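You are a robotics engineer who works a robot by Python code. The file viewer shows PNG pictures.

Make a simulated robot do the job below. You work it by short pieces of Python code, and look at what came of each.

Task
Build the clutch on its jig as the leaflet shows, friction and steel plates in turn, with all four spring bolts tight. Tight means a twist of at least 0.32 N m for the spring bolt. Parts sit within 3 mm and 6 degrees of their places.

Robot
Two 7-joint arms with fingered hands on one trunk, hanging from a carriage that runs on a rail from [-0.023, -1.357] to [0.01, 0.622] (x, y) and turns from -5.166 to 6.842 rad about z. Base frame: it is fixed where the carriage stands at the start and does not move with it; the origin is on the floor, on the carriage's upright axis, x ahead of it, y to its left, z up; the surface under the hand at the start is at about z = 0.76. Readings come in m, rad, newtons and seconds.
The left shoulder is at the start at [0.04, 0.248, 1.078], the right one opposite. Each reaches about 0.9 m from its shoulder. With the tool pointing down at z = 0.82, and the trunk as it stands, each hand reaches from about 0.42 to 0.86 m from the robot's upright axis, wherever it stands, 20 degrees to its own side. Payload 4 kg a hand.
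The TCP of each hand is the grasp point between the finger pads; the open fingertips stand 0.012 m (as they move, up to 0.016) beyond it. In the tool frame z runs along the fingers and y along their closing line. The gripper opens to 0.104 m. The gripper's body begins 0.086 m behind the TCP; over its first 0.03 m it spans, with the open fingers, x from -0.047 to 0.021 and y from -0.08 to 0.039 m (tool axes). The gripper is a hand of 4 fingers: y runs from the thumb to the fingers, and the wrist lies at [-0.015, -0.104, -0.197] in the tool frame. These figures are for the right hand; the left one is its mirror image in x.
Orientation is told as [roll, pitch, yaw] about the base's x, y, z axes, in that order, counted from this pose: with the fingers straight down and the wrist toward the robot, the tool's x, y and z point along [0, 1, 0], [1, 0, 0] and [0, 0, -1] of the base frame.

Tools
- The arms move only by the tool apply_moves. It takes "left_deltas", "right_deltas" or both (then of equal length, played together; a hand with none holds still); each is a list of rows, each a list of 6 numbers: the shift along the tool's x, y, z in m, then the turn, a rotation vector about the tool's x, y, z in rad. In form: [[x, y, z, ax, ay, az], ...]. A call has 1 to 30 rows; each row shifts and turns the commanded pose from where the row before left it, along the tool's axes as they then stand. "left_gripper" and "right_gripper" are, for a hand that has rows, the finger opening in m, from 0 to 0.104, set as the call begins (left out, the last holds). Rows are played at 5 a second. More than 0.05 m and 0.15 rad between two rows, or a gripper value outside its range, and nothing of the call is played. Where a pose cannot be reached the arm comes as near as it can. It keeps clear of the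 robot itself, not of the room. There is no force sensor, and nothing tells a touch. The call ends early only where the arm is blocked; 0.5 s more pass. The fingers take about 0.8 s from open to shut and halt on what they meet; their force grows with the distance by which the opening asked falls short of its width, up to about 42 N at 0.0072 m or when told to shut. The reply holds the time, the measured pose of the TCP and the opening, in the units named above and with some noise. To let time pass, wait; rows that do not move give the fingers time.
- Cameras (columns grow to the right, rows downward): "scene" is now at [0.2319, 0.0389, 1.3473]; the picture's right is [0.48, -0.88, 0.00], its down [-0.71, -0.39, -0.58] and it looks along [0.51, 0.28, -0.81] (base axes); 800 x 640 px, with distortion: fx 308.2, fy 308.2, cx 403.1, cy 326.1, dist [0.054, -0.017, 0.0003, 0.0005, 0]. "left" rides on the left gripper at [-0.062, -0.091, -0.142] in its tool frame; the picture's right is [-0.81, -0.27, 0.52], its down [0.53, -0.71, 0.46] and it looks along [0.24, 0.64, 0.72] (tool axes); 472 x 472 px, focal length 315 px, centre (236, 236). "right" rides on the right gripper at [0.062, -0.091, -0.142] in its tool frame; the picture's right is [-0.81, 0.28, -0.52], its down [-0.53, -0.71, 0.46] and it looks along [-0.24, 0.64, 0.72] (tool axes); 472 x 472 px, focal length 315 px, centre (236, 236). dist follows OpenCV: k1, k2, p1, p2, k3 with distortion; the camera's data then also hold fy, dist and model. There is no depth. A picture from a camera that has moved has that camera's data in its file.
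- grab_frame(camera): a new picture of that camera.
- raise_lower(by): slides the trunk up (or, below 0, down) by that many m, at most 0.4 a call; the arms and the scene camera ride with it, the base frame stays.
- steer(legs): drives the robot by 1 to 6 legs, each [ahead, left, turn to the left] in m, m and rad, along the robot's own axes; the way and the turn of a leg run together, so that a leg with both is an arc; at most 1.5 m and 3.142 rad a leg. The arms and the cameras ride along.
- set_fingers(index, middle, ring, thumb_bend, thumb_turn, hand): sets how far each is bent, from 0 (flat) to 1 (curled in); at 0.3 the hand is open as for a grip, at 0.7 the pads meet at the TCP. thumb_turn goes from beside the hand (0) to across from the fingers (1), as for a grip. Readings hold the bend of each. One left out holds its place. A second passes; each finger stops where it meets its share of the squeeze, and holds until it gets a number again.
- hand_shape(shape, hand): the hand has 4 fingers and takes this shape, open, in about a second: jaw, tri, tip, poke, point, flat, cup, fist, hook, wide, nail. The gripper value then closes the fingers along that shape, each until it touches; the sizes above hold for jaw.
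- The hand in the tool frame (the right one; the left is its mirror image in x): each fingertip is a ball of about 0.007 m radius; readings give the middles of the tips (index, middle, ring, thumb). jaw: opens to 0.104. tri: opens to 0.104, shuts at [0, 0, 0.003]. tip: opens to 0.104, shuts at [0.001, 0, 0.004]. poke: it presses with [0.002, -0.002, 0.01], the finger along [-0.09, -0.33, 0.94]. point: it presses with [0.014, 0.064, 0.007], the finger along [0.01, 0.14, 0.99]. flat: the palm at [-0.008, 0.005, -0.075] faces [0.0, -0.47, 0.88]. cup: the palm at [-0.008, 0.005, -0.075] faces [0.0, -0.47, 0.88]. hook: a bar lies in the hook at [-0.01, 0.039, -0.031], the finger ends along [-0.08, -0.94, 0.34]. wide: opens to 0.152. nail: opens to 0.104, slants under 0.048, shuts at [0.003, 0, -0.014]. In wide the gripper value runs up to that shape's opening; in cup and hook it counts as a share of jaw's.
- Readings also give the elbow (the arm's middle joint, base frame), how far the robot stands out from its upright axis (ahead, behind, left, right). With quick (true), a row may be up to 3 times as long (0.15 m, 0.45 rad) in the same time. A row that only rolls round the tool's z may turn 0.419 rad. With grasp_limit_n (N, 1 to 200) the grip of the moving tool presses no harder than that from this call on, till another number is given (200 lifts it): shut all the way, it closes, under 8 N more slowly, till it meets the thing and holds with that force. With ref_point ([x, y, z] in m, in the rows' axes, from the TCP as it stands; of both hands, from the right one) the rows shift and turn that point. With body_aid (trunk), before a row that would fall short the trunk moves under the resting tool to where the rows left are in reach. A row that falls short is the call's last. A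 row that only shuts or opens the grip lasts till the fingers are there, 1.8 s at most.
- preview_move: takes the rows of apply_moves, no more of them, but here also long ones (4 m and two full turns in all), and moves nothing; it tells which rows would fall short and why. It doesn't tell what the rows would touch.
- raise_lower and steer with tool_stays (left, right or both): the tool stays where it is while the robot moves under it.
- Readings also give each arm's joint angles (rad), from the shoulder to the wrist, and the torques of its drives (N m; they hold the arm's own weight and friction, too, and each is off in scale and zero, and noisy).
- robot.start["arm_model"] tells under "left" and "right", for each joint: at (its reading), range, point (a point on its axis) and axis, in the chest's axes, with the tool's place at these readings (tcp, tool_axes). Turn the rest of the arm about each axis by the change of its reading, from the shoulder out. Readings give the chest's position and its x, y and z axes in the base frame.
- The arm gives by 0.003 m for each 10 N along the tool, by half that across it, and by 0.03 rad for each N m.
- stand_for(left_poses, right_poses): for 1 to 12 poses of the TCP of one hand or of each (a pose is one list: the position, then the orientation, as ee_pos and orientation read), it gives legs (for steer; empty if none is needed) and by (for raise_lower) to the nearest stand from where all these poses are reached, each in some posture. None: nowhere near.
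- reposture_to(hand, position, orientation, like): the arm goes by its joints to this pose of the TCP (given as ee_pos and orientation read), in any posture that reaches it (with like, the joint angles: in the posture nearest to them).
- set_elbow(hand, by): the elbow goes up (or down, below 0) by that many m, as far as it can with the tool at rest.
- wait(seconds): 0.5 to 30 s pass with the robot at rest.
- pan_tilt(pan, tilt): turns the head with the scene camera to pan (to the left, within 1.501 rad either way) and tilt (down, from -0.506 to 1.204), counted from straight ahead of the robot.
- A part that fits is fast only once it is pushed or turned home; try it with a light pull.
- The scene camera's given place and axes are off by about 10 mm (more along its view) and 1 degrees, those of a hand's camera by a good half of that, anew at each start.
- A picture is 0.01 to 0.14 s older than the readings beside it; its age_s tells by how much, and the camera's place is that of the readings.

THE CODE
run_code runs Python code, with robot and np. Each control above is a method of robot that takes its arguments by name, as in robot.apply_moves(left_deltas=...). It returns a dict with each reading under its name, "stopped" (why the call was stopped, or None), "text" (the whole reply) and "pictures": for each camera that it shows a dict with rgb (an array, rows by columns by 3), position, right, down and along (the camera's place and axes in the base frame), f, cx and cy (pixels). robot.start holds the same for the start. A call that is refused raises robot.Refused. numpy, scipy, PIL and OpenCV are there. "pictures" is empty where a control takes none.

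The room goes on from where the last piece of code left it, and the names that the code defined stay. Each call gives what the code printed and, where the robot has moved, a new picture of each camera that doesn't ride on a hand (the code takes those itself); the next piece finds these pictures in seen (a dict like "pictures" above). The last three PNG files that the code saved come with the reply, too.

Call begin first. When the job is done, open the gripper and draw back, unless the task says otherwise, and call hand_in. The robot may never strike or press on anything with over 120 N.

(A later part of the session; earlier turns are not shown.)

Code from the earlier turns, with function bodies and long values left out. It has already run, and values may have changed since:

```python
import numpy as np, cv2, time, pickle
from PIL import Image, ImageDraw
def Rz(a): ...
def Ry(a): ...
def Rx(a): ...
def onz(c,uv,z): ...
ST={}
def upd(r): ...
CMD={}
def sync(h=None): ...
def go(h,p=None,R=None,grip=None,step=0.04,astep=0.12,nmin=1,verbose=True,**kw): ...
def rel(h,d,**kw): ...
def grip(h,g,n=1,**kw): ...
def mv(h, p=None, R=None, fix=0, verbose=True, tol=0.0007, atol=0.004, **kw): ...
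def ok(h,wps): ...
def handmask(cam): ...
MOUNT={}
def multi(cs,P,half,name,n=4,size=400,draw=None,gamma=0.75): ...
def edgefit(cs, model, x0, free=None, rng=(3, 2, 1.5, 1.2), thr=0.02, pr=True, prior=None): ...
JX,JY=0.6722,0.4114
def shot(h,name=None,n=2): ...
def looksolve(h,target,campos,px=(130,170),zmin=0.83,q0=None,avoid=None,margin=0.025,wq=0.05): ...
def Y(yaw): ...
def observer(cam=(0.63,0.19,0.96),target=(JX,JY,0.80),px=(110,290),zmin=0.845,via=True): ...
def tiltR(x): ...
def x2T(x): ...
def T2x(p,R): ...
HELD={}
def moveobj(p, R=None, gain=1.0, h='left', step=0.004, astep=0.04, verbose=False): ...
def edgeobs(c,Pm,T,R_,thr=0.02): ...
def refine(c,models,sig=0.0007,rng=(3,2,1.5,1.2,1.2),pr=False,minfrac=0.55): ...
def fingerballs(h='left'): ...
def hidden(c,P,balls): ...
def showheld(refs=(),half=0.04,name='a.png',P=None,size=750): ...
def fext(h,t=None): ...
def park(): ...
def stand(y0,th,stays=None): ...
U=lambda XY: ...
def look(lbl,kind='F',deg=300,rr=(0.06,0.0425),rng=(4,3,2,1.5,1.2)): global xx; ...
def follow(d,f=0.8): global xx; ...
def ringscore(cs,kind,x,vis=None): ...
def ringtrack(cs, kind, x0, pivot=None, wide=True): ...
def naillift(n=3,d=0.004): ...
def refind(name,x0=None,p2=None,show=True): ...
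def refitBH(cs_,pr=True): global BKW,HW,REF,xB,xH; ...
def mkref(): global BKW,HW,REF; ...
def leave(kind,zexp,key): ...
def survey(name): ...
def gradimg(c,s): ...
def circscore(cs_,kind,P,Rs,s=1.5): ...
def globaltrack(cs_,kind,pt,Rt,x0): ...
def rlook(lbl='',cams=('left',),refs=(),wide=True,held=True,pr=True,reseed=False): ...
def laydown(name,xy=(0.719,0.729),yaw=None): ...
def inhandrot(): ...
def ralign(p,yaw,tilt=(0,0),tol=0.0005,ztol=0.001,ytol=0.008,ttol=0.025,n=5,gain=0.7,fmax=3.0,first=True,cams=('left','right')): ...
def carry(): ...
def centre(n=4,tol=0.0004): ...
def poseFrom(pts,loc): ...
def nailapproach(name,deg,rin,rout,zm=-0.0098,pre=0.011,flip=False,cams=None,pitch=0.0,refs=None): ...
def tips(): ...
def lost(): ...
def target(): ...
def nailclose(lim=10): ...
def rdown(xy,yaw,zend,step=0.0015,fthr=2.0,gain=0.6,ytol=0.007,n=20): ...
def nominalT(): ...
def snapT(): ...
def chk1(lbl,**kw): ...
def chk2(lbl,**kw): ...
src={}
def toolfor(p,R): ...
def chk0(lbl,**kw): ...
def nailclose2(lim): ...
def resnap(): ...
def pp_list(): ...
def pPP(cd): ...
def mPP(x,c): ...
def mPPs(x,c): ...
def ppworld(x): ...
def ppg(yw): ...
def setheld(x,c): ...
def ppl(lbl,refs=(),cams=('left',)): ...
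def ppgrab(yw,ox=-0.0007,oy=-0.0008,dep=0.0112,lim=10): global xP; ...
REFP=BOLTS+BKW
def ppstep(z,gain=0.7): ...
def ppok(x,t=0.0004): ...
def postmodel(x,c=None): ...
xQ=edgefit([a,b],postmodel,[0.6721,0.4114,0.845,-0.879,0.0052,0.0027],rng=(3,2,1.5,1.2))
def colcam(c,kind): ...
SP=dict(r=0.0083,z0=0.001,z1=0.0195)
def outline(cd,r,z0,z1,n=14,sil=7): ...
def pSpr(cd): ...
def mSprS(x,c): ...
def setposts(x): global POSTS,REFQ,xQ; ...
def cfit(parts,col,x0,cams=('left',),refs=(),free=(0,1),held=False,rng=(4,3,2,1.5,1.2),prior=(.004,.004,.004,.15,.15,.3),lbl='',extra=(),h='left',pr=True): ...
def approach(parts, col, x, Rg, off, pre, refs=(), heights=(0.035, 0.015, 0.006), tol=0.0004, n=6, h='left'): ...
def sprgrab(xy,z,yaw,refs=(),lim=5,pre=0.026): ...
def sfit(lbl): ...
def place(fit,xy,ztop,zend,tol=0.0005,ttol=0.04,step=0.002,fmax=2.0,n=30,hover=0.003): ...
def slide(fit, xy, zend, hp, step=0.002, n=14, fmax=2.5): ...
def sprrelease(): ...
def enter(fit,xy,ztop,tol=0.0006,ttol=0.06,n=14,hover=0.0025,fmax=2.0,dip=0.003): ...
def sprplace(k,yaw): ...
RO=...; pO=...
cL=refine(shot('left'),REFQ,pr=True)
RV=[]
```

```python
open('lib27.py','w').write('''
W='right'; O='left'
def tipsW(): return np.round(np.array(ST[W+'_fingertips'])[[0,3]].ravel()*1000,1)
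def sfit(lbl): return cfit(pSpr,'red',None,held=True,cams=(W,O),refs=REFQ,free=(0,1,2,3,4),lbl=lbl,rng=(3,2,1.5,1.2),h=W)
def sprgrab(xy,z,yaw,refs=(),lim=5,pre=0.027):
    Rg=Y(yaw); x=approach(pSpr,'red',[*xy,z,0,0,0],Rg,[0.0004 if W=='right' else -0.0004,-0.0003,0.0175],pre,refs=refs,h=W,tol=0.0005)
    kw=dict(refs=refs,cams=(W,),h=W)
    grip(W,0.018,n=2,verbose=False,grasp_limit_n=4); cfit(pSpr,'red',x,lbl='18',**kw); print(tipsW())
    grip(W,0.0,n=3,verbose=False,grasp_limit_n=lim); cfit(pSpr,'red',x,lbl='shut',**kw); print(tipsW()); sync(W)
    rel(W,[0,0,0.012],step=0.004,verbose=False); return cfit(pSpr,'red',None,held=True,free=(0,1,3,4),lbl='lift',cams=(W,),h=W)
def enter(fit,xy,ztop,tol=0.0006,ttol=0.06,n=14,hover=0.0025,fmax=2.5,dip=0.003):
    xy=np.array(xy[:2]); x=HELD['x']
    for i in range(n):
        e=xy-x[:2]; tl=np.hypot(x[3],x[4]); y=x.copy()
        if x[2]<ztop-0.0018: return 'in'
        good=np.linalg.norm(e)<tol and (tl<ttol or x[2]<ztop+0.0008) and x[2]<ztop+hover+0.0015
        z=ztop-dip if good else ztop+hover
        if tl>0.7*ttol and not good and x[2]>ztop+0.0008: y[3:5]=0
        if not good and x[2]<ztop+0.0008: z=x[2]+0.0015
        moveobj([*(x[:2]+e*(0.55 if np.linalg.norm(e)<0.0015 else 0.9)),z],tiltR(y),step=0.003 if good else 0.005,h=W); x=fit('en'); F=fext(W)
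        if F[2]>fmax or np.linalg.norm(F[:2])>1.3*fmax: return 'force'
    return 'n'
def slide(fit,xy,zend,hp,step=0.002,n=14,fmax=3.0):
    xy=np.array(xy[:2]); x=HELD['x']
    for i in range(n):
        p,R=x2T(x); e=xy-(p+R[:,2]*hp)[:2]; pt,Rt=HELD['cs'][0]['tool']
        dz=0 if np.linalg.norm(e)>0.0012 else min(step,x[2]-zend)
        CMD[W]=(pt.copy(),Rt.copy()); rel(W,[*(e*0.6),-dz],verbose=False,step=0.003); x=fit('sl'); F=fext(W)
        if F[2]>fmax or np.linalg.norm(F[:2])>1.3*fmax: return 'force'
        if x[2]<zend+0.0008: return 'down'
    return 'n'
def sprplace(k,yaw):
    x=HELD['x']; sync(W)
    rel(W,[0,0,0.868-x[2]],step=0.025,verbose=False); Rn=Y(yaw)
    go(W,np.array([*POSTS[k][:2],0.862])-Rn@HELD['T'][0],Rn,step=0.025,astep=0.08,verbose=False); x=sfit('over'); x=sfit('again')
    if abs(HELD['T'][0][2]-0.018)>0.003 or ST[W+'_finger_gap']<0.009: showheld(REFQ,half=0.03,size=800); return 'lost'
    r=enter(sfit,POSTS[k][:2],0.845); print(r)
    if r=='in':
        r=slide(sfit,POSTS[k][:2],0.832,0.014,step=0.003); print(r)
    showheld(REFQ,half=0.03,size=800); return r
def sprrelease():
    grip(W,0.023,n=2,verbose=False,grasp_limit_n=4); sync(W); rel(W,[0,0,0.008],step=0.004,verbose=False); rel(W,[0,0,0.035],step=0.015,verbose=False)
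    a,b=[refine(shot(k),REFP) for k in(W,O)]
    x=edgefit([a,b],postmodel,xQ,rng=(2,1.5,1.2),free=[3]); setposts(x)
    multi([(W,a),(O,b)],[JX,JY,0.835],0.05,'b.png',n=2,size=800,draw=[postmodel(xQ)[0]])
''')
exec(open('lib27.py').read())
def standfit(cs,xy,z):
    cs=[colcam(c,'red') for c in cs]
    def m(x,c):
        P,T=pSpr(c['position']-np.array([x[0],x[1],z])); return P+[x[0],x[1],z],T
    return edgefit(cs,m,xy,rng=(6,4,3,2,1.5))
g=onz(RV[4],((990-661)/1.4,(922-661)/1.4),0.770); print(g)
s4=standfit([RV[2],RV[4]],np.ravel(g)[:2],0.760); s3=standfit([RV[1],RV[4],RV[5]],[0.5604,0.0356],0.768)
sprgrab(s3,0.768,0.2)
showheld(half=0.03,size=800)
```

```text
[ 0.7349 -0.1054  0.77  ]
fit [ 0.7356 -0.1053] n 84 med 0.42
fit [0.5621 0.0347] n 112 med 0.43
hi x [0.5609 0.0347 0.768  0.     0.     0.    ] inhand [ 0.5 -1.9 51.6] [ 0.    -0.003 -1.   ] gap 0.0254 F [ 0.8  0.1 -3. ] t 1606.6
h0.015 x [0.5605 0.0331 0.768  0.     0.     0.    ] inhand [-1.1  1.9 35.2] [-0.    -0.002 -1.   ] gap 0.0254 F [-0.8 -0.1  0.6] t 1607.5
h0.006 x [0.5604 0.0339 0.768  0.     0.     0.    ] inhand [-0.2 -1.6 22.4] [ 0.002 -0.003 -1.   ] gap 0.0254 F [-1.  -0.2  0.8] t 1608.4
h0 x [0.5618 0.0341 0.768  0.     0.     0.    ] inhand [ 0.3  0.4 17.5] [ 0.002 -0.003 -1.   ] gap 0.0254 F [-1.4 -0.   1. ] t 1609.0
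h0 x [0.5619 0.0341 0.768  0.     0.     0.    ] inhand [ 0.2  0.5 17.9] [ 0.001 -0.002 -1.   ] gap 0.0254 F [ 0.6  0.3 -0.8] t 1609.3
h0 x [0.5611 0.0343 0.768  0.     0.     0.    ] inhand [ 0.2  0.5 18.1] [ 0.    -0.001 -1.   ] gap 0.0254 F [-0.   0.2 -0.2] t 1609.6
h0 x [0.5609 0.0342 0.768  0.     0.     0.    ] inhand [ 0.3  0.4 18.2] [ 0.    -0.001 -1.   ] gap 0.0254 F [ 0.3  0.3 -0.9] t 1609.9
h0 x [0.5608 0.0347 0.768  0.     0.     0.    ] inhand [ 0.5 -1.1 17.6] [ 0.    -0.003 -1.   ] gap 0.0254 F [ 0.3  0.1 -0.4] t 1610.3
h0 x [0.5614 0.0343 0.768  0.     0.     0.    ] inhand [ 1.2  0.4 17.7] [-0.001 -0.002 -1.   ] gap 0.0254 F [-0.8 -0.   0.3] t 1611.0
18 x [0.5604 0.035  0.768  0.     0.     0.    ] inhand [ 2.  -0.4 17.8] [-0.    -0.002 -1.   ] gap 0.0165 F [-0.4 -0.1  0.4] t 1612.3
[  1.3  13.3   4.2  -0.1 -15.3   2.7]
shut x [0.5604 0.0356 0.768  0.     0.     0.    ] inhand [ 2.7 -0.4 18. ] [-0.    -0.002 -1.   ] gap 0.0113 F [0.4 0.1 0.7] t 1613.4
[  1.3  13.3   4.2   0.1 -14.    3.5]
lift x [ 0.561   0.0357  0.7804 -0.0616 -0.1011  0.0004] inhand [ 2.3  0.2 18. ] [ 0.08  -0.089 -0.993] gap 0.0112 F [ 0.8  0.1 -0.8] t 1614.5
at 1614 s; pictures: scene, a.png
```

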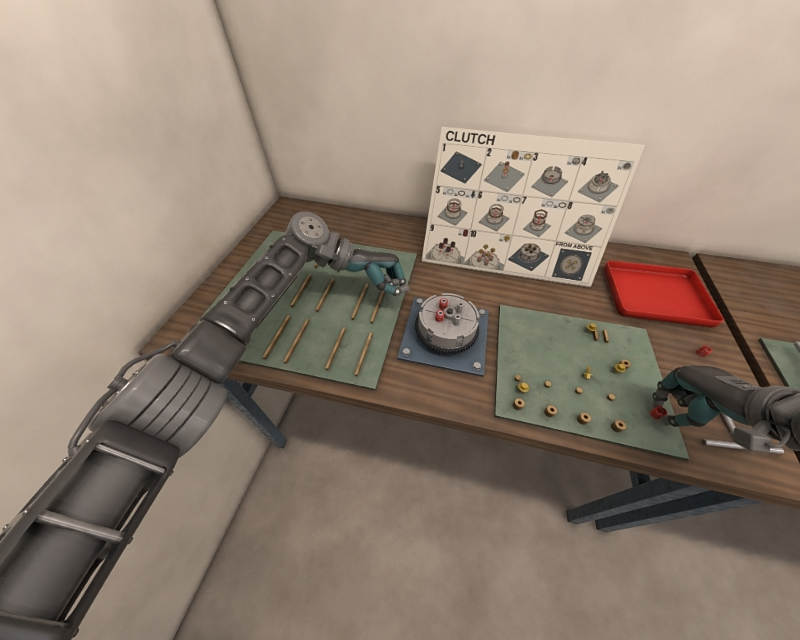

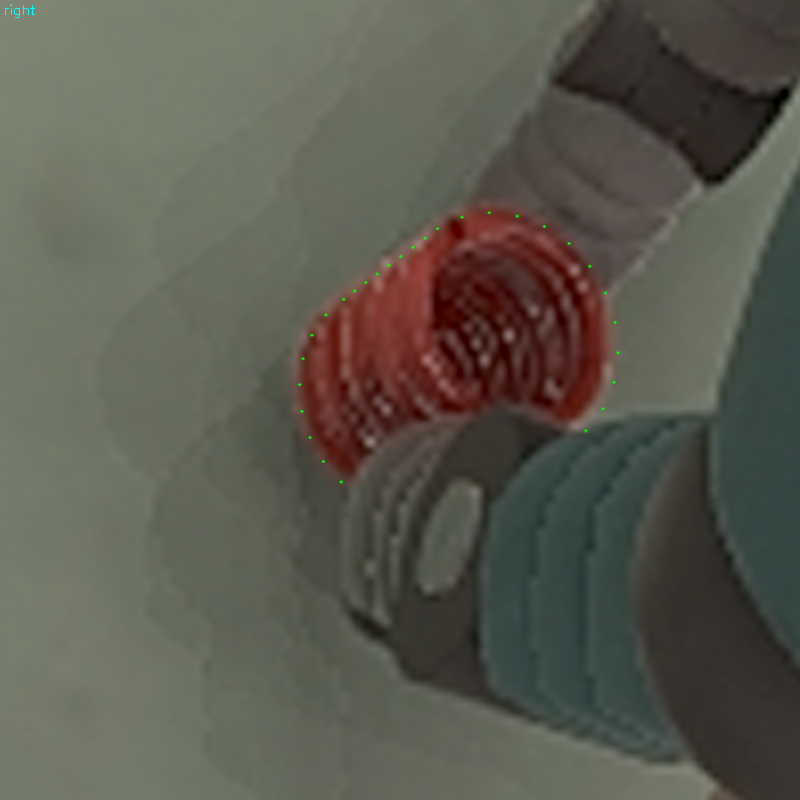

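```python
x0=HELD['T'][0].copy()
for i in range(2):
    upd(robot.wait(seconds=2)); cfit(pSpr,'red',None,held=True,free=(0,1,3,4),lbl='wait',cams=(W,),h=W)
if np.linalg.norm(HELD['T'][0]-x0)<0.0008:
    r=sprplace(0,0.5)
    if r=='down': sprrelease()
```

```text
wait x [ 0.5614  0.0358  0.7803 -0.0727 -0.1158  0.0003] inhand [ 2.2  0.8 18. ] [ 0.094 -0.101 -0.99 ] gap 0.0119 F [ 0.1 -0.1 -0.2] t 1616.5
wait x [ 0.5614  0.0356  0.7803 -0.1061 -0.137   0.0003] inhand [ 2.1  0.7 18. ] [ 0.13  -0.115 -0.985] gap 0.0132 F [-0.1 -0.  -0.1] t 1618.5
over x [ 0.6901  0.3914  0.8604 -0.0596 -0.1054  0.2948] inhand [ 2.5  1.  19.2] [ 0.102 -0.063 -0.993] gap 0.0137 F [-0.7 -0.2  0.4] t 1623.5
again x [ 0.69    0.3915  0.8606 -0.0485 -0.0892  0.2949] inhand [ 2.6  1.  18.9] [ 0.085 -0.054 -0.995] gap 0.0137 F [-0.7 -0.2  0.4] t 1623.5
en x [ 0.6885  0.3946  0.8485  0.0217 -0.0502  0.2963] inhand [ 2.3  1.6 18.8] [ 0.094 -0.105 -0.99 ] gap 0.0137 F [-0.   0.1 -0.3] t 1624.4
en x [ 0.6886  0.3939  0.8471 -0.0192 -0.0024  0.2963] inhand [ 2.2  1.6 19.1] [ 0.108 -0.101 -0.989] gap 0.0137 F [ 0.6  0.1 -0.8] t 1625.3
en x [ 0.6883  0.3936  0.8478 -0.0067  0.0178  0.2963] inhand [ 2.5  1.3 18.7] [ 0.087 -0.089 -0.992] gap 0.0137 F [-0.4 -0.2  0.2] t 1625.5
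en x [ 0.6893  0.393   0.8418 -0.0561 -0.0813  0.2969] inhand [ 1.3  2.3 18.7] [ 0.176 -0.15  -0.973] gap 0.014 F [ 0.3 -0.2  1.3] t 1626.3
in
sl x [ 0.6893  0.3929  0.8384 -0.0635 -0.0388  0.296 ] inhand [ 1.7  2.  18.9] [ 0.164 -0.11  -0.98 ] gap 0.014 F [ 0.1 -0.1  0.7] t 1626.9
sl x [ 0.6894  0.3928  0.8362 -0.0505 -0.0682  0.2961] inhand [ 1.1  2.7 18.8] [ 0.166 -0.141 -0.976] gap 0.014 F [0.9 0.4 0.9] t 1627.6
sl x [ 0.6895  0.3927  0.8329  0.0014 -0.0699  0.2956] inhand [ 1.6  3.4 18.9] [ 0.122 -0.167 -0.979] gap 0.014 F [2.1 1.3 0.5] t 1628.4
sl x [ 0.6894  0.393   0.8319  0.0015 -0.0888  0.2959] inhand [ 1.9  3.4 18.2] [ 0.131 -0.184 -0.974] gap 0.0149 F [2.  0.9 0.5] t 1628.9
down
fit [ 0.6721  0.4114  0.845  -0.8556  0.0054  0.0029] n 304 med 0.3
at 1632 s; pictures: scene, a.png, b.png
```

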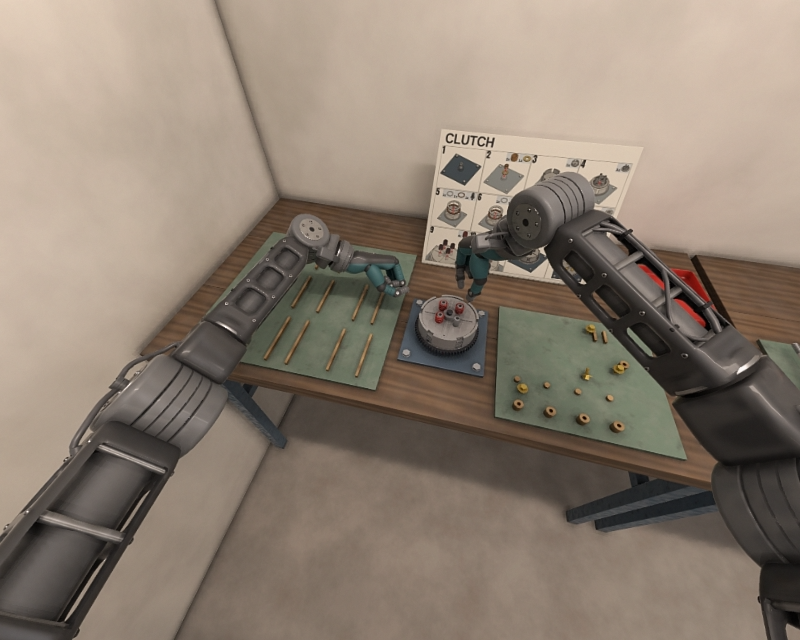

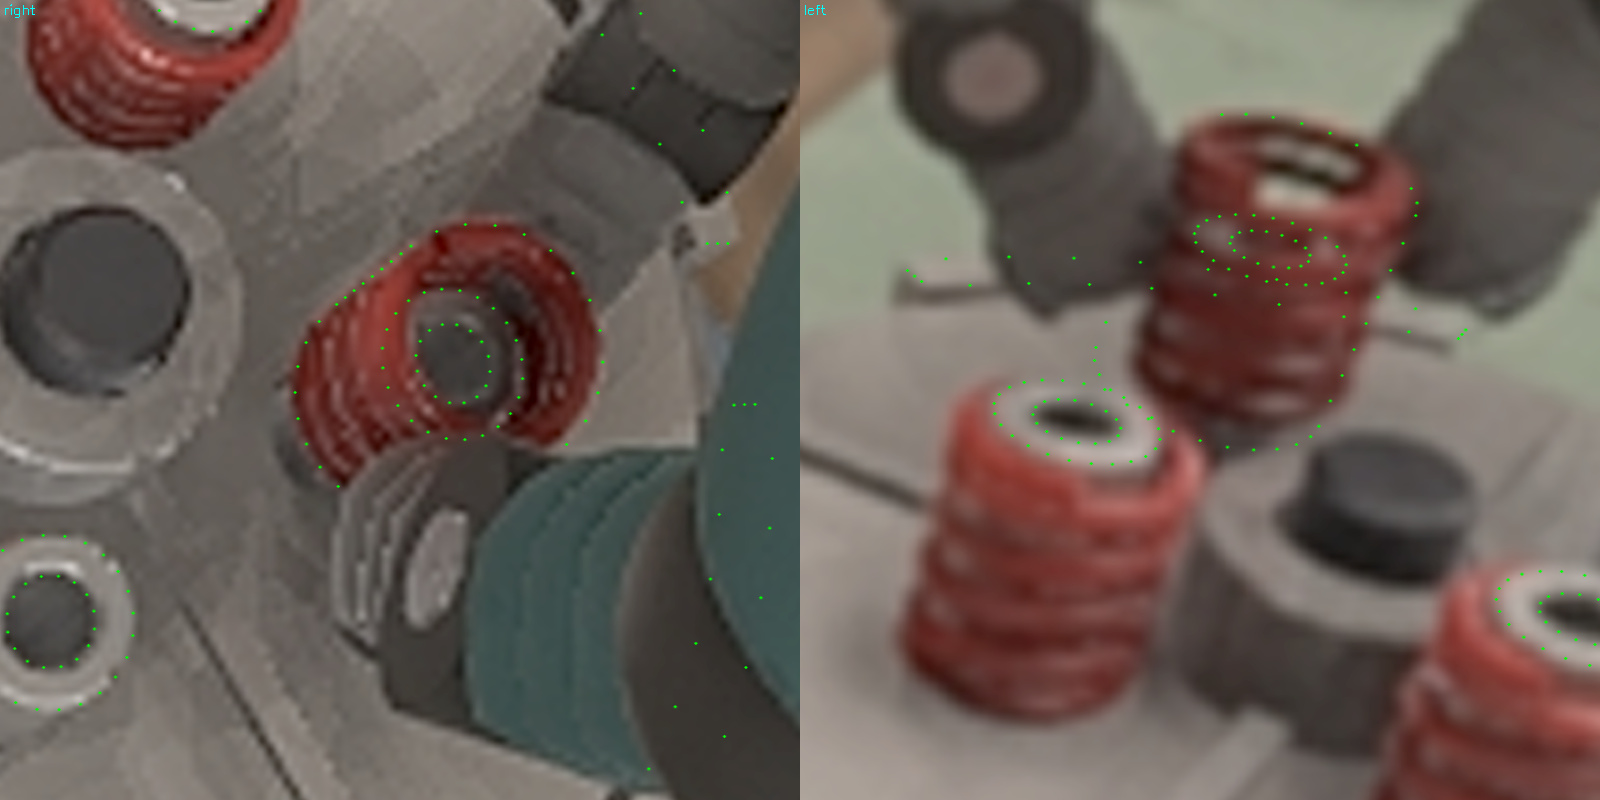

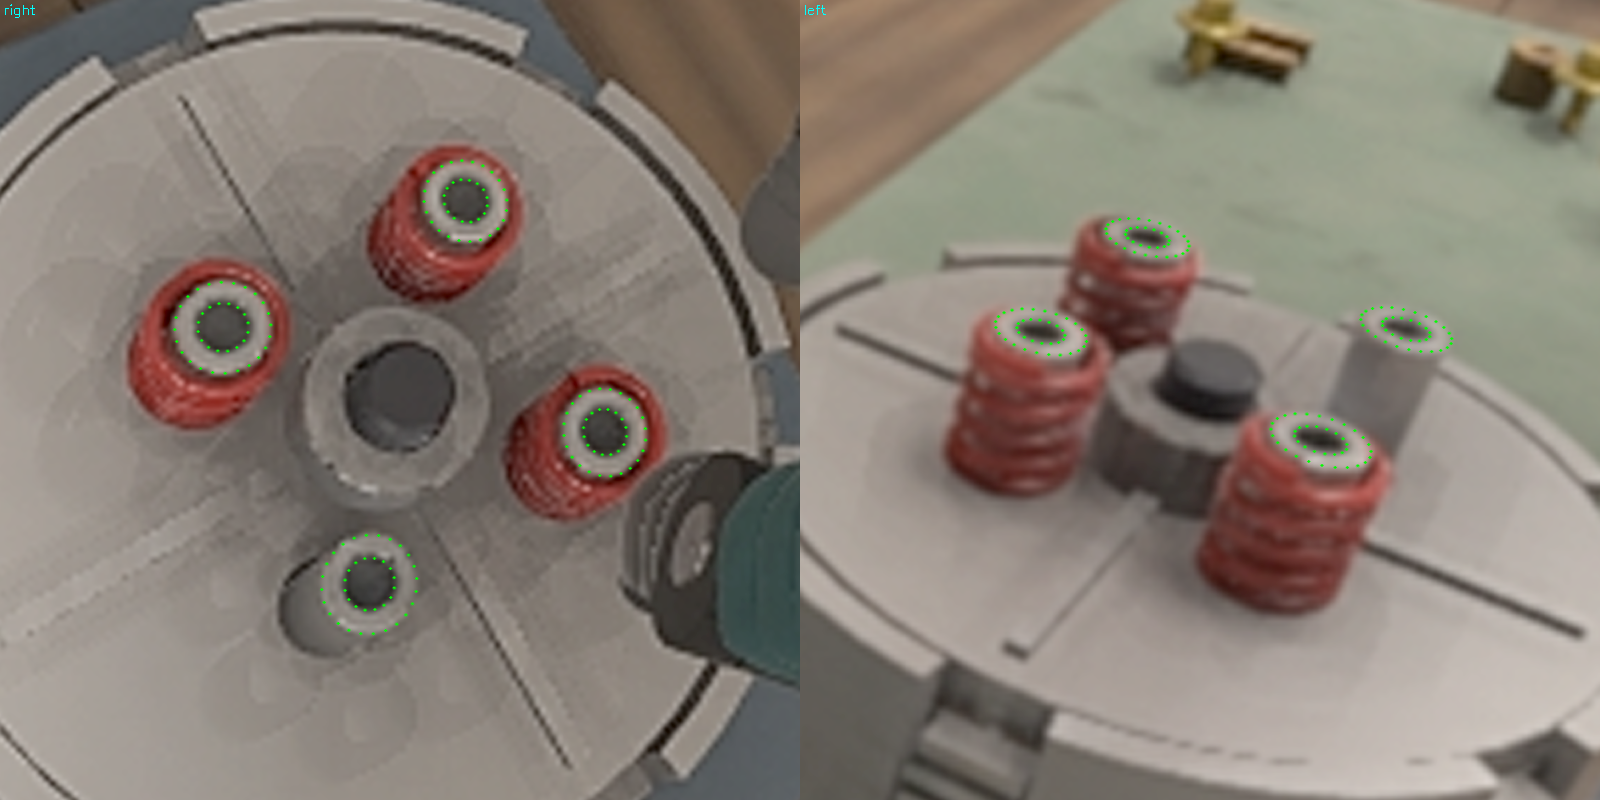

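```python
mv(W,[0.66,0.20,0.90],Y(0.0),verbose=False)
good=None
for yw in (-0.5,-0.3,-0.7):
    if ok(W,[([*s4,0.85],Y(yw)),([*s4,0.777],Y(yw))]): good=yw; break
print(good)
if good is not None:
    mv(W,[s4[0]-0.02,s4[1]+0.01,0.86],Y(good),verbose=False); print(ST['right_elbow'])
    sprgrab(s4,0.760,good)
    showheld(half=0.03,size=800)
```

```text
-0.5
[0.2704, -0.0643, 1.0003]
hi x [ 0.7363 -0.1064  0.76    0.      0.      0.    ] inhand [-0.7 -1.1 54.7] [-0.005 -0.001 -1.   ] gap 0.0262 F [-0.7  0.5  0.4] t 1636.5
h0.015 x [ 0.7369 -0.1053  0.76    0.      0.      0.    ] inhand [-0.  1. 34.] [-0.005  0.001 -1.   ] gap 0.0262 F [-0.2  0.3 -0.3] t 1637.3
h0.006 x [ 0.7364 -0.1063  0.76    0.      0.      0.    ] inhand [ 1.1 -0.5 25.4] [-0.004  0.002 -1.   ] gap 0.0262 F [0.2 0.6 0.4] t 1638.1
h0 x [ 0.7363 -0.1053  0.76    0.      0.      0.    ] inhand [ 1.1 -0.1 16.5] [-0.005  0.003 -1.   ] gap 0.0262 F [-0.7  0.3  0.4] t 1638.7
h0 x [ 0.7365 -0.105   0.76    0.      0.      0.    ] inhand [ 0.5 -0.7 16.8] [-0.004  0.004 -1.   ] gap 0.0262 F [ 0.   0.1 -0.1] t 1639.2
18 x [ 0.7368 -0.1043  0.76    0.      0.      0.    ] inhand [ 1.6 -0.9 16.9] [-0.005  0.004 -1.   ] gap 0.021 F [-0.1  0.2  0.1] t 1640.5
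[  1.5  14.5   2.6   0.4 -15.2   1.9]
shut x [ 0.7372 -0.1047  0.76    0.      0.      0.    ] inhand [ 1.3 -0.2 16.9] [-0.005  0.004 -1.   ] gap 0.0206 F [-0.2  0.  -0.1] t 1641.4
[  1.5  14.5   2.6   0.4 -14.2   2. ]
lift x [ 0.7366 -0.1073  0.7745 -0.1242 -0.0704 -0.001 ] inhand [ 0.6  0.6 16.9] [ 0.07  -0.118 -0.991] gap 0.0206 F [ 0.6 -0.  -0.4] t 1642.4
at 1642 s; pictures: scene, a.png
```

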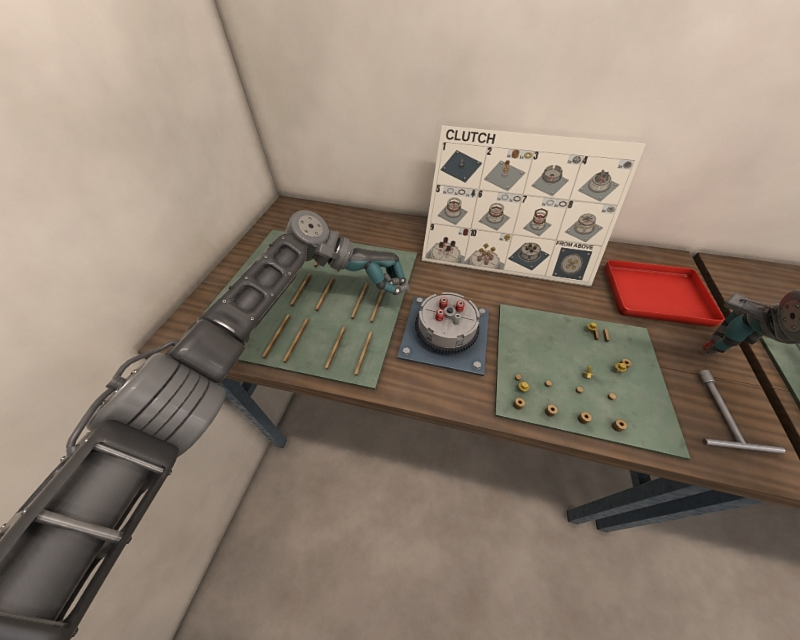

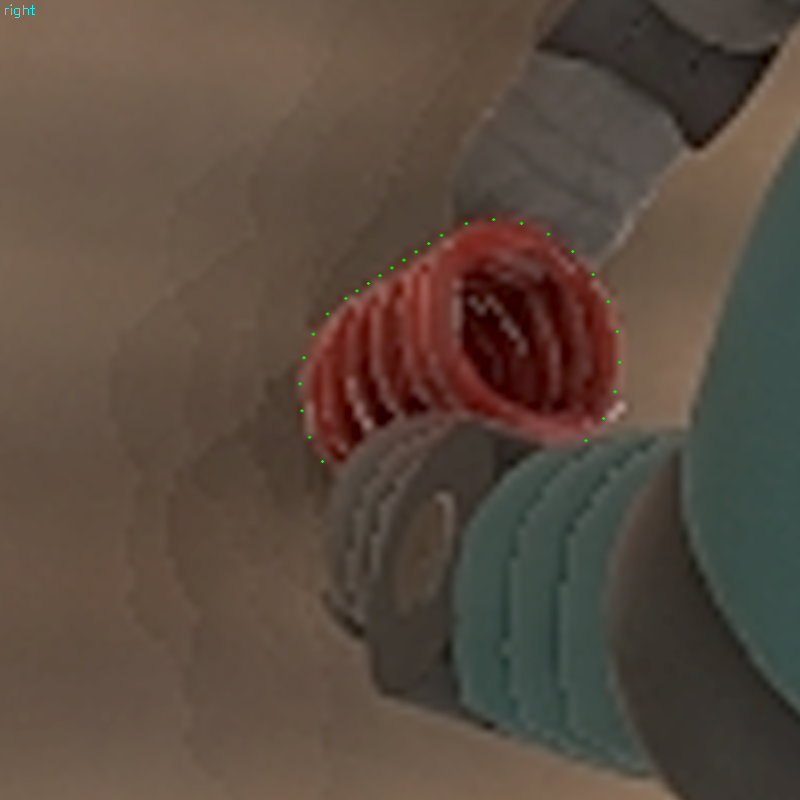

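```python
r=sprplace(3,-0.45)
if r=='down': sprrelease()
```

```text
over x [ 0.6519  0.3931  0.8617 -0.12   -0.0436  0.0474] inhand [ 0.4 -0.5 15.6] [ 0.082 -0.092 -0.992] gap 0.0204 F [-0.2 -0.2  0.2] t 1648.4
again x [ 0.6518  0.3932  0.8618 -0.1148 -0.0426  0.0473] inhand [ 0.4 -0.6 15.5] [ 0.078 -0.089 -0.993] gap 0.0204 F [-0.2 -0.2  0.2] t 1648.4
en x [ 0.6547  0.3958  0.8463 -0.0566  0.059   0.0488] inhand [-0.3 -0.5 16.5] [ 0.16  -0.057 -0.986] gap 0.0204 F [-0.2  0.1  0.2] t 1649.7
en x [ 0.6552  0.396   0.8463 -0.0378 -0.0639  0.0486] inhand [-0.8  0.7 16.3] [ 0.165 -0.135 -0.977] gap 0.0204 F [-0.2 -0.1  0.1] t 1650.6
en x [0.6513 0.3996 0.8472 0.2789 0.1585 0.0476] inhand [ 1.3 -2.4 17.5] [-0.02   0.129 -0.992] gap 0.0204 F [ 0.5  0.5 -0.4] t 1651.3
en x [0.6537 0.3959 0.8485 0.0637 0.0686 0.0513] inhand [ 1.2 -3.  18. ] [-0.045  0.214 -0.976] gap 0.0204 F [-0.1  0.6 -0.2] t 1653.6
en x [ 0.6538  0.3963  0.8468 -0.0283  0.0416  0.0509] inhand [ 0.6 -3.1 18.5] [ 0.004  0.24  -0.971] gap 0.0204 F [ 0.1  0.5 -0.2] t 1654.4
en x [ 0.6544  0.3961  0.8482  0.0381 -0.0756  0.05  ] inhand [ 1.5 -2.8 17.9] [-0.072  0.187 -0.98 ] gap 0.0204 F [-0.3 -0.2 -0. ] t 1655.1
en x [0.6548 0.3963 0.8476 0.0509 0.0159 0.0504] inhand [ 1.4 -2.7 17.9] [-0.105  0.224 -0.969] gap 0.0204 F [ 0.8  0.3 -0.5] t 1656.0
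en x [0.6546 0.3955 0.8465 0.1363 0.1242 0.0492] inhand [ 1.5 -3.5 18.3] [-0.174  0.384 -0.907] gap 0.0204 F [ 0.5  0.1 -0.5] t 1656.8
en x [ 0.6533  0.3959  0.8477  0.0548 -0.0077  0.0519] inhand [ 1.9 -3.3 18.3] [-0.223  0.397 -0.891] gap 0.0204 F [-0.2  0.6 -0.3] t 1658.1
en x [0.6531 0.3974 0.8469 0.1367 0.0114 0.0505] inhand [ 2.9 -3.9 17.6] [-0.333  0.448 -0.83 ] gap 0.0204 F [ 0.1  0.3 -0.1] t 1659.0
en x [0.6535 0.3969 0.8475 0.0785 0.0701 0.0501] inhand [ 3.8 -5.  16.4] [-0.366  0.529 -0.766] gap 0.0204 F [-0.  -0.2  0.1] t 1660.2
en x [0.653  0.3977 0.8489 0.0696 0.0005 0.0499] inhand [ 4.4 -5.8 15.4] [-0.418  0.545 -0.727] gap 0.0204 F [-0.   0.3 -0.3] t 1661.1
en x [ 0.6535  0.3944  0.8478 -0.1408 -0.0421  0.0497] inhand [ 2.9 -5.2 15.4] [-0.328  0.476 -0.816] gap 0.0204 F [ 0.   0.4 -0.7] t 1661.9
en x [ 0.6531  0.3938  0.8476 -0.1055  0.0578  0.0488] inhand [ 1.6 -4.7 15.4] [-0.214  0.489 -0.846] gap 0.0204 F [-0.6  0.1  1.2] t 1663.0
n
at 1663 s; pictures: scene, a.png
```

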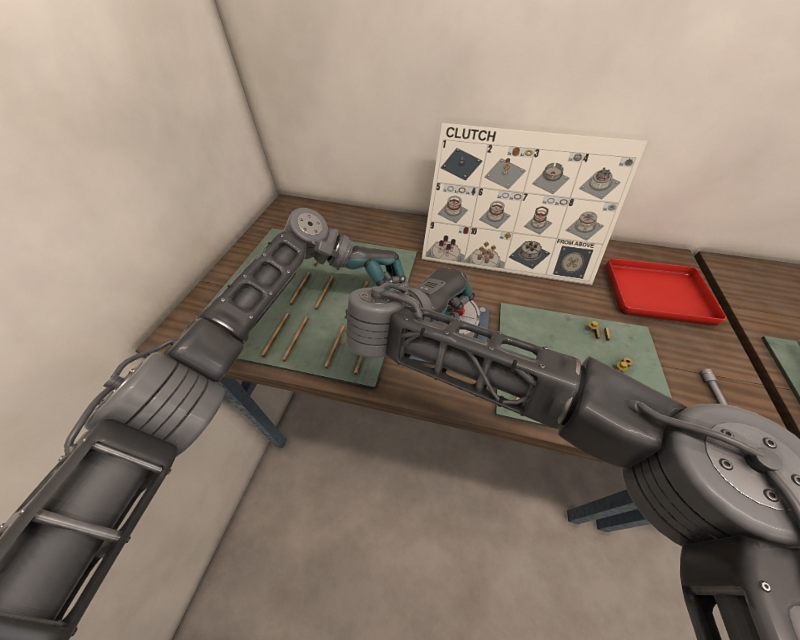

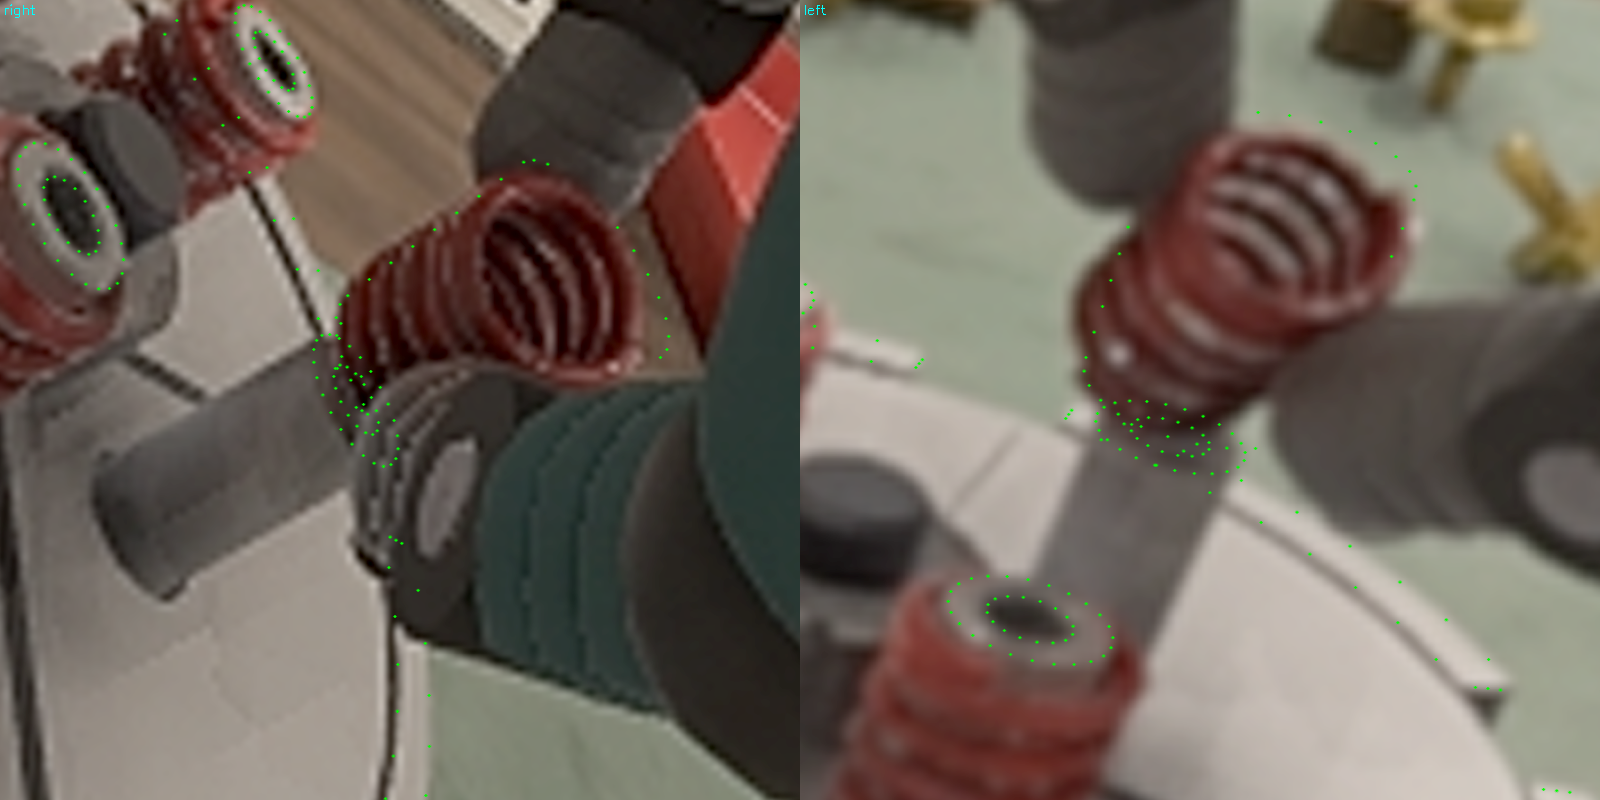

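```python
sync(W); rel(W,[0,0,0.012],step=0.006,verbose=False)
go(W,np.array([*POSTS[3][:2],0.874]),Y(-0.45),step=0.008,astep=0.06)
HELD['T']=(np.array([0.0005,0.0003,0.017]),Y(-0.45).T@Rz(0))
x=sfit('up'); x=sfit('again')
showheld(REFQ,half=0.03,size=800)
multi([(i,v) for i,v in enumerate(HELD['col'])],x[:3],0.03,'b.png',n=2,size=800,draw=[x[:3]+HELD['cs'][0]['pts'][0]@tiltR(x).T])
```

```text
right p [0.6559 0.395  0.8747] o [ 0.005 -0.006 -0.45 ] gap 0.0204 err mm [ 1.9 -0.7  0.7] mrad [ 2. -8.  0.] t 1666.7
up x [ 0.6532  0.3976  0.8574  0.1874  0.1414 -0.0015] inhand [ 2.  -3.1 17.2] [-0.103  0.213 -0.972] gap 0.0204 F [-0.3  0.4  0.2] t 1666.7
again x [ 0.6529  0.3976  0.8575  0.1816  0.1585 -0.0015] inhand [ 1.8 -3.4 17.1] [-0.09   0.225 -0.97 ] gap 0.0204 F [-0.3  0.4  0.2] t 1666.7
at 1667 s; pictures: scene, a.png, b.png
```

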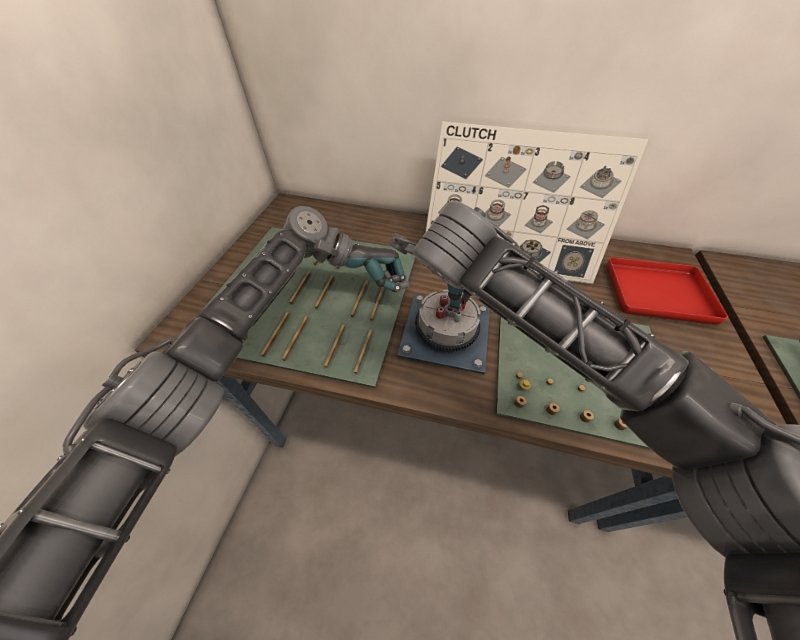

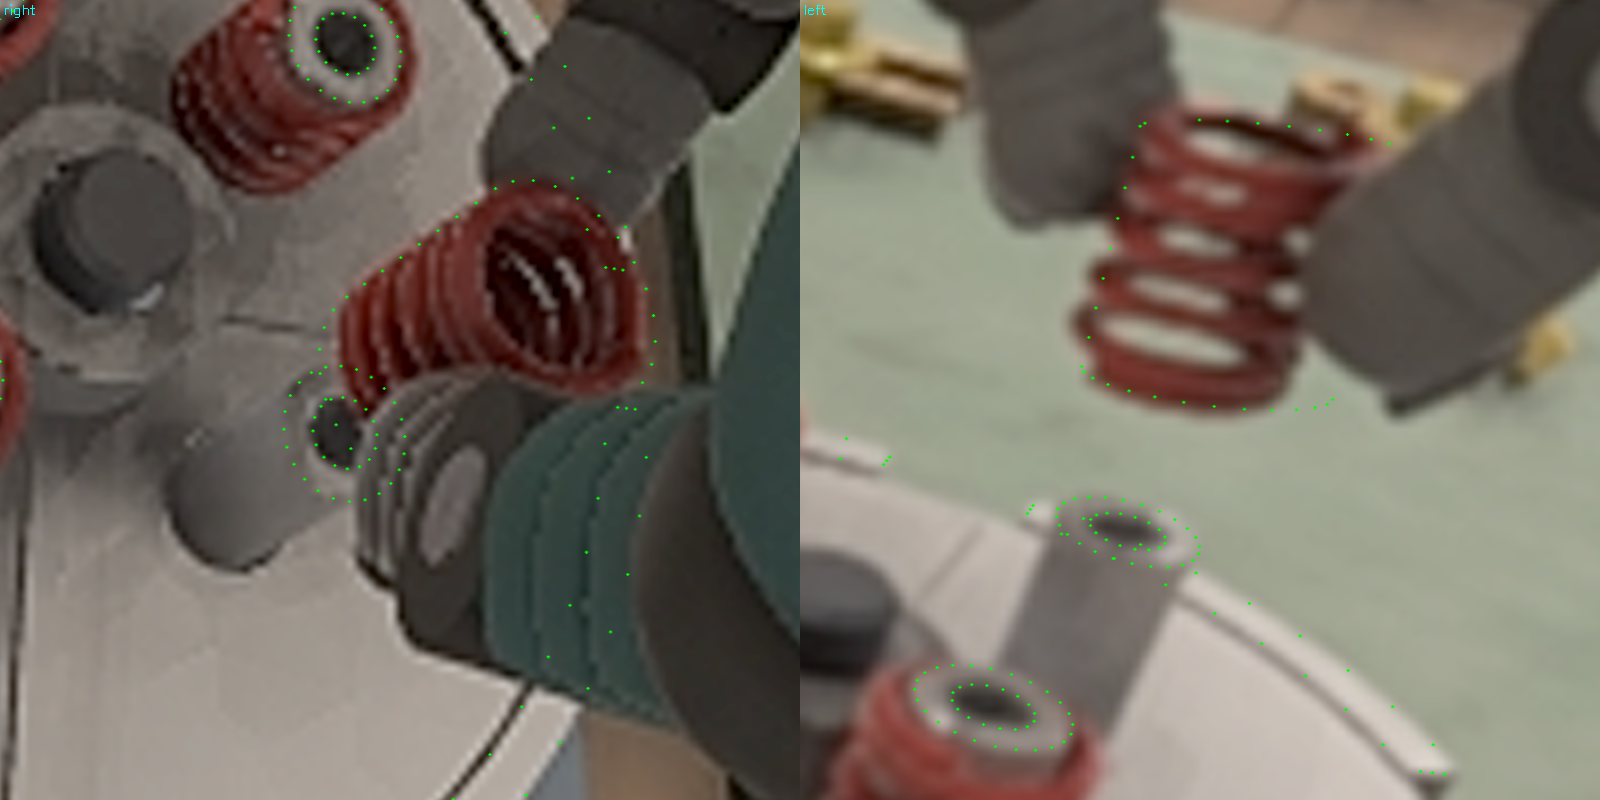

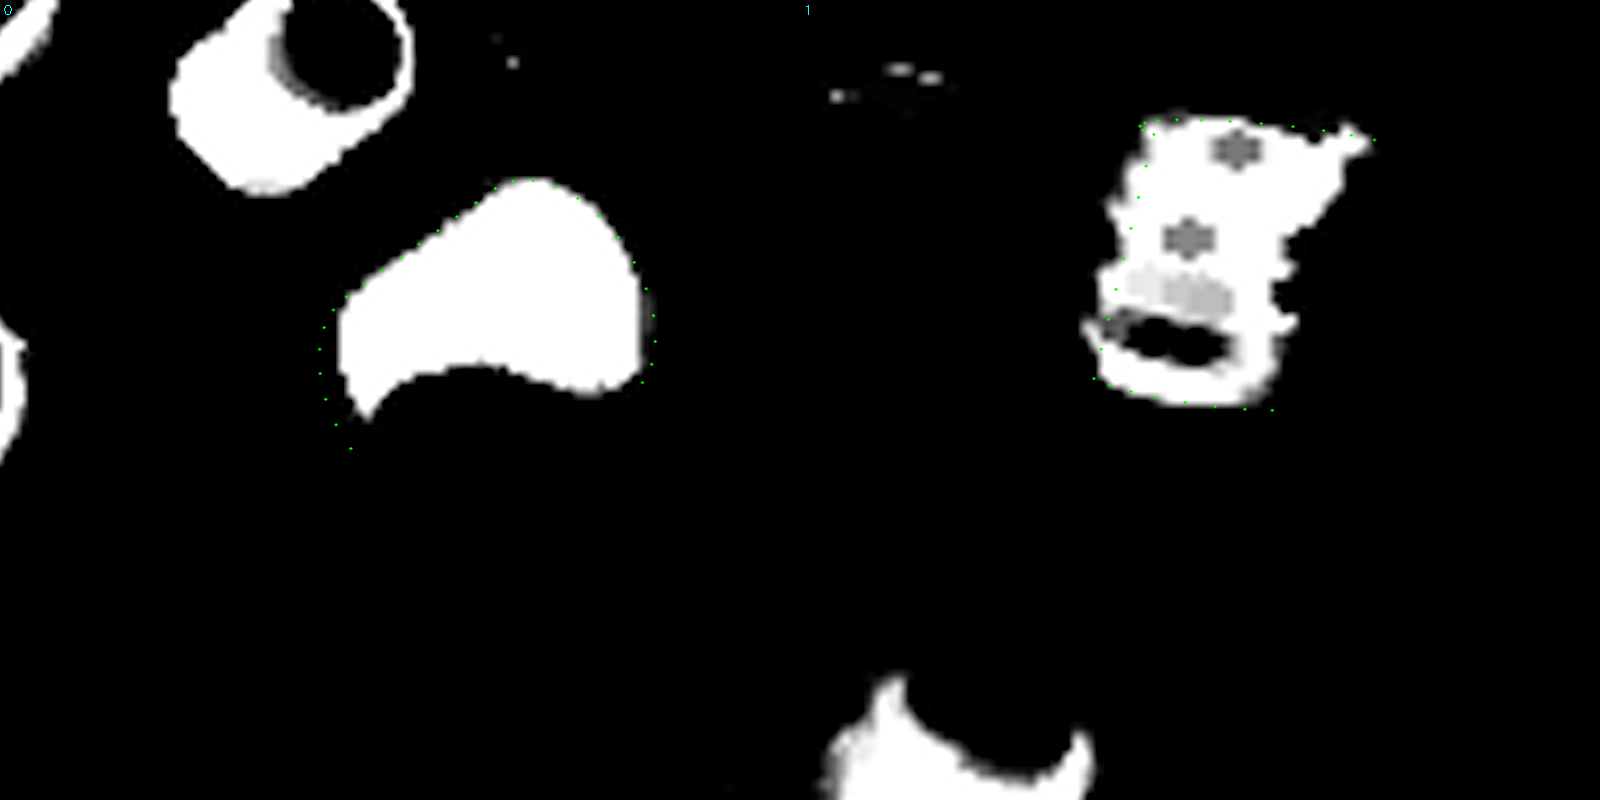

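```python
open('lib28.py','w').write('''
def colcam(c,kind):
    im=c['rgb'].astype(np.float32)+3; R_,G_,B_=im[...,0],im[...,1],im[...,2]
    if kind=='red':
        lo,wd=(0.17,0.19) if c['cam']==W else (0.07,0.15)
        s=np.clip(((R_-G_)/(R_+G_)-lo)/wd,0,1)*np.clip((1.32-G_/B_)/0.08,0,1)
        s=cv2.morphologyEx(s,cv2.MORPH_CLOSE,cv2.getStructuringElement(cv2.MORPH_ELLIPSE,(9,9)))
    o={k:v for k,v in c.items() if k!='_g'}; o['rgb0']=c['rgb']; o['rgb']=np.repeat((s*s*255).astype(np.uint8)[...,None],3,2); return o
def infit(parts,col,hp,pin,sig,lbl='',refs=(),cams=None,rng=(4,3,2,1.5,1.2),starts=((0,0),),yawfree=False):
    # held thing: parameters in the tool frame: pinch point (3), roll about y, pitch about x, spin
    cams=cams or (W,O); raw=[refine(shot(k),refs) if refs else shot(k) for k in cams]; pt,Rt=raw[0]['tool']; fb=fingerballs(W)
    cs=[colcam(c,col) if col else c for c in raw]; D=np.diag([1,-1,-1.])
    def T(u):
        R=Ry(u[3])@Rx(u[4])@D@Rz(u[5]); return u[:3]-R[:,2]*hp,R
    def model(u,c):
        p,R=T(u); P,Tn=c['pts']; return pt+(p+P@R.T)@Rt.T,Tn@R.T@Rt.T
    best=None
    for s in starts:
        u=HELD['u'].copy(); u[3:5]+=s; u[:3]=0.5*(u[:3]+pin)
        for rr in (rng[:2],rng[2:]):
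            p,R=T(u); p,R=pt+Rt@p,Rt@R
            for c in cs:
                Pm,Tn=parts(R.T@(c['position']-p)); v=~hidden(c,p+Pm@R.T,fb); c['pts']=(Pm[v],Tn[v])
            u=edgefit(cs,model,u,free=[0,1,2,3,4]+([5] if yawfree else []),rng=rr,pr=False,prior=sig)
        sc=np.mean(np.concatenate([(lambda o:o[0]*np.exp(-0.5*(o[3]/0.6)**2))(edgeobs(c,*model(u,c),1.5)) for c in cs]))
        if best is None or sc>best[0]: best=(sc,u,[c['pts'] for c in cs])
    sc,u,pts=best; HELD['u']=u; HELD['T']=T(u); p,R=T(u); x=T2x(pt+Rt@p,Rt@R); HELD['x']=x; HELD['col']=cs; HELD['sc']=sc
    for c,r_,q in zip(cs,raw,pts): r_['pts']=q; c['pts']=q
    HELD['cs']=raw
    print(lbl,'x',np.round(x,4),'pin',np.round(u[:3]*1000,1),np.round(u[3:],3),'sc %.2f'%sc,'F',np.round(fext(W),1),'t',ST['time_s'])
    return x
def sfit(lbl,starts=((0,0),)): return infit(pSpr,'red',0.0135,np.array([0.0008,-0.0003,0.0033]),(.0012,.0008,.002,.15,.08,1),lbl,REFQ,starts=starts)
''')
exec(open('lib28.py').read()); SP.update(r=0.0083,z0=0.0012,z1=0.0190)
HELD['u']=np.array([0.0008,-0.0003,0.0033,0,0,0.])
x=sfit('a',starts=[(a,b) for a in (-0.2,0,0.2) for b in (-0.15,0,0.15)]); x=sfit('b')
showheld(REFQ,half=0.03,size=800)
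multi([(i,v) for i,v in enumerate(HELD['col'])],x[:3],0.03,'b.png',n=2,size=800)
```

```text
a x [0.6543 0.3962 0.8569 0.1033 0.1051 1.1229] pin [0.5 0.4 4.4] [0.044 0.145 0.   ] sc 0.55 F [-0.3  0.4  0.2] t 1666.7
b x [0.6539 0.3967 0.857  0.1189 0.1276 1.1239] pin [0.8 0.2 4.3] [0.049 0.172 0.   ] sc 0.56 F [-0.3  0.4  0.2] t 1666.7
at 1667 s; pictures: a.png, b.png
```

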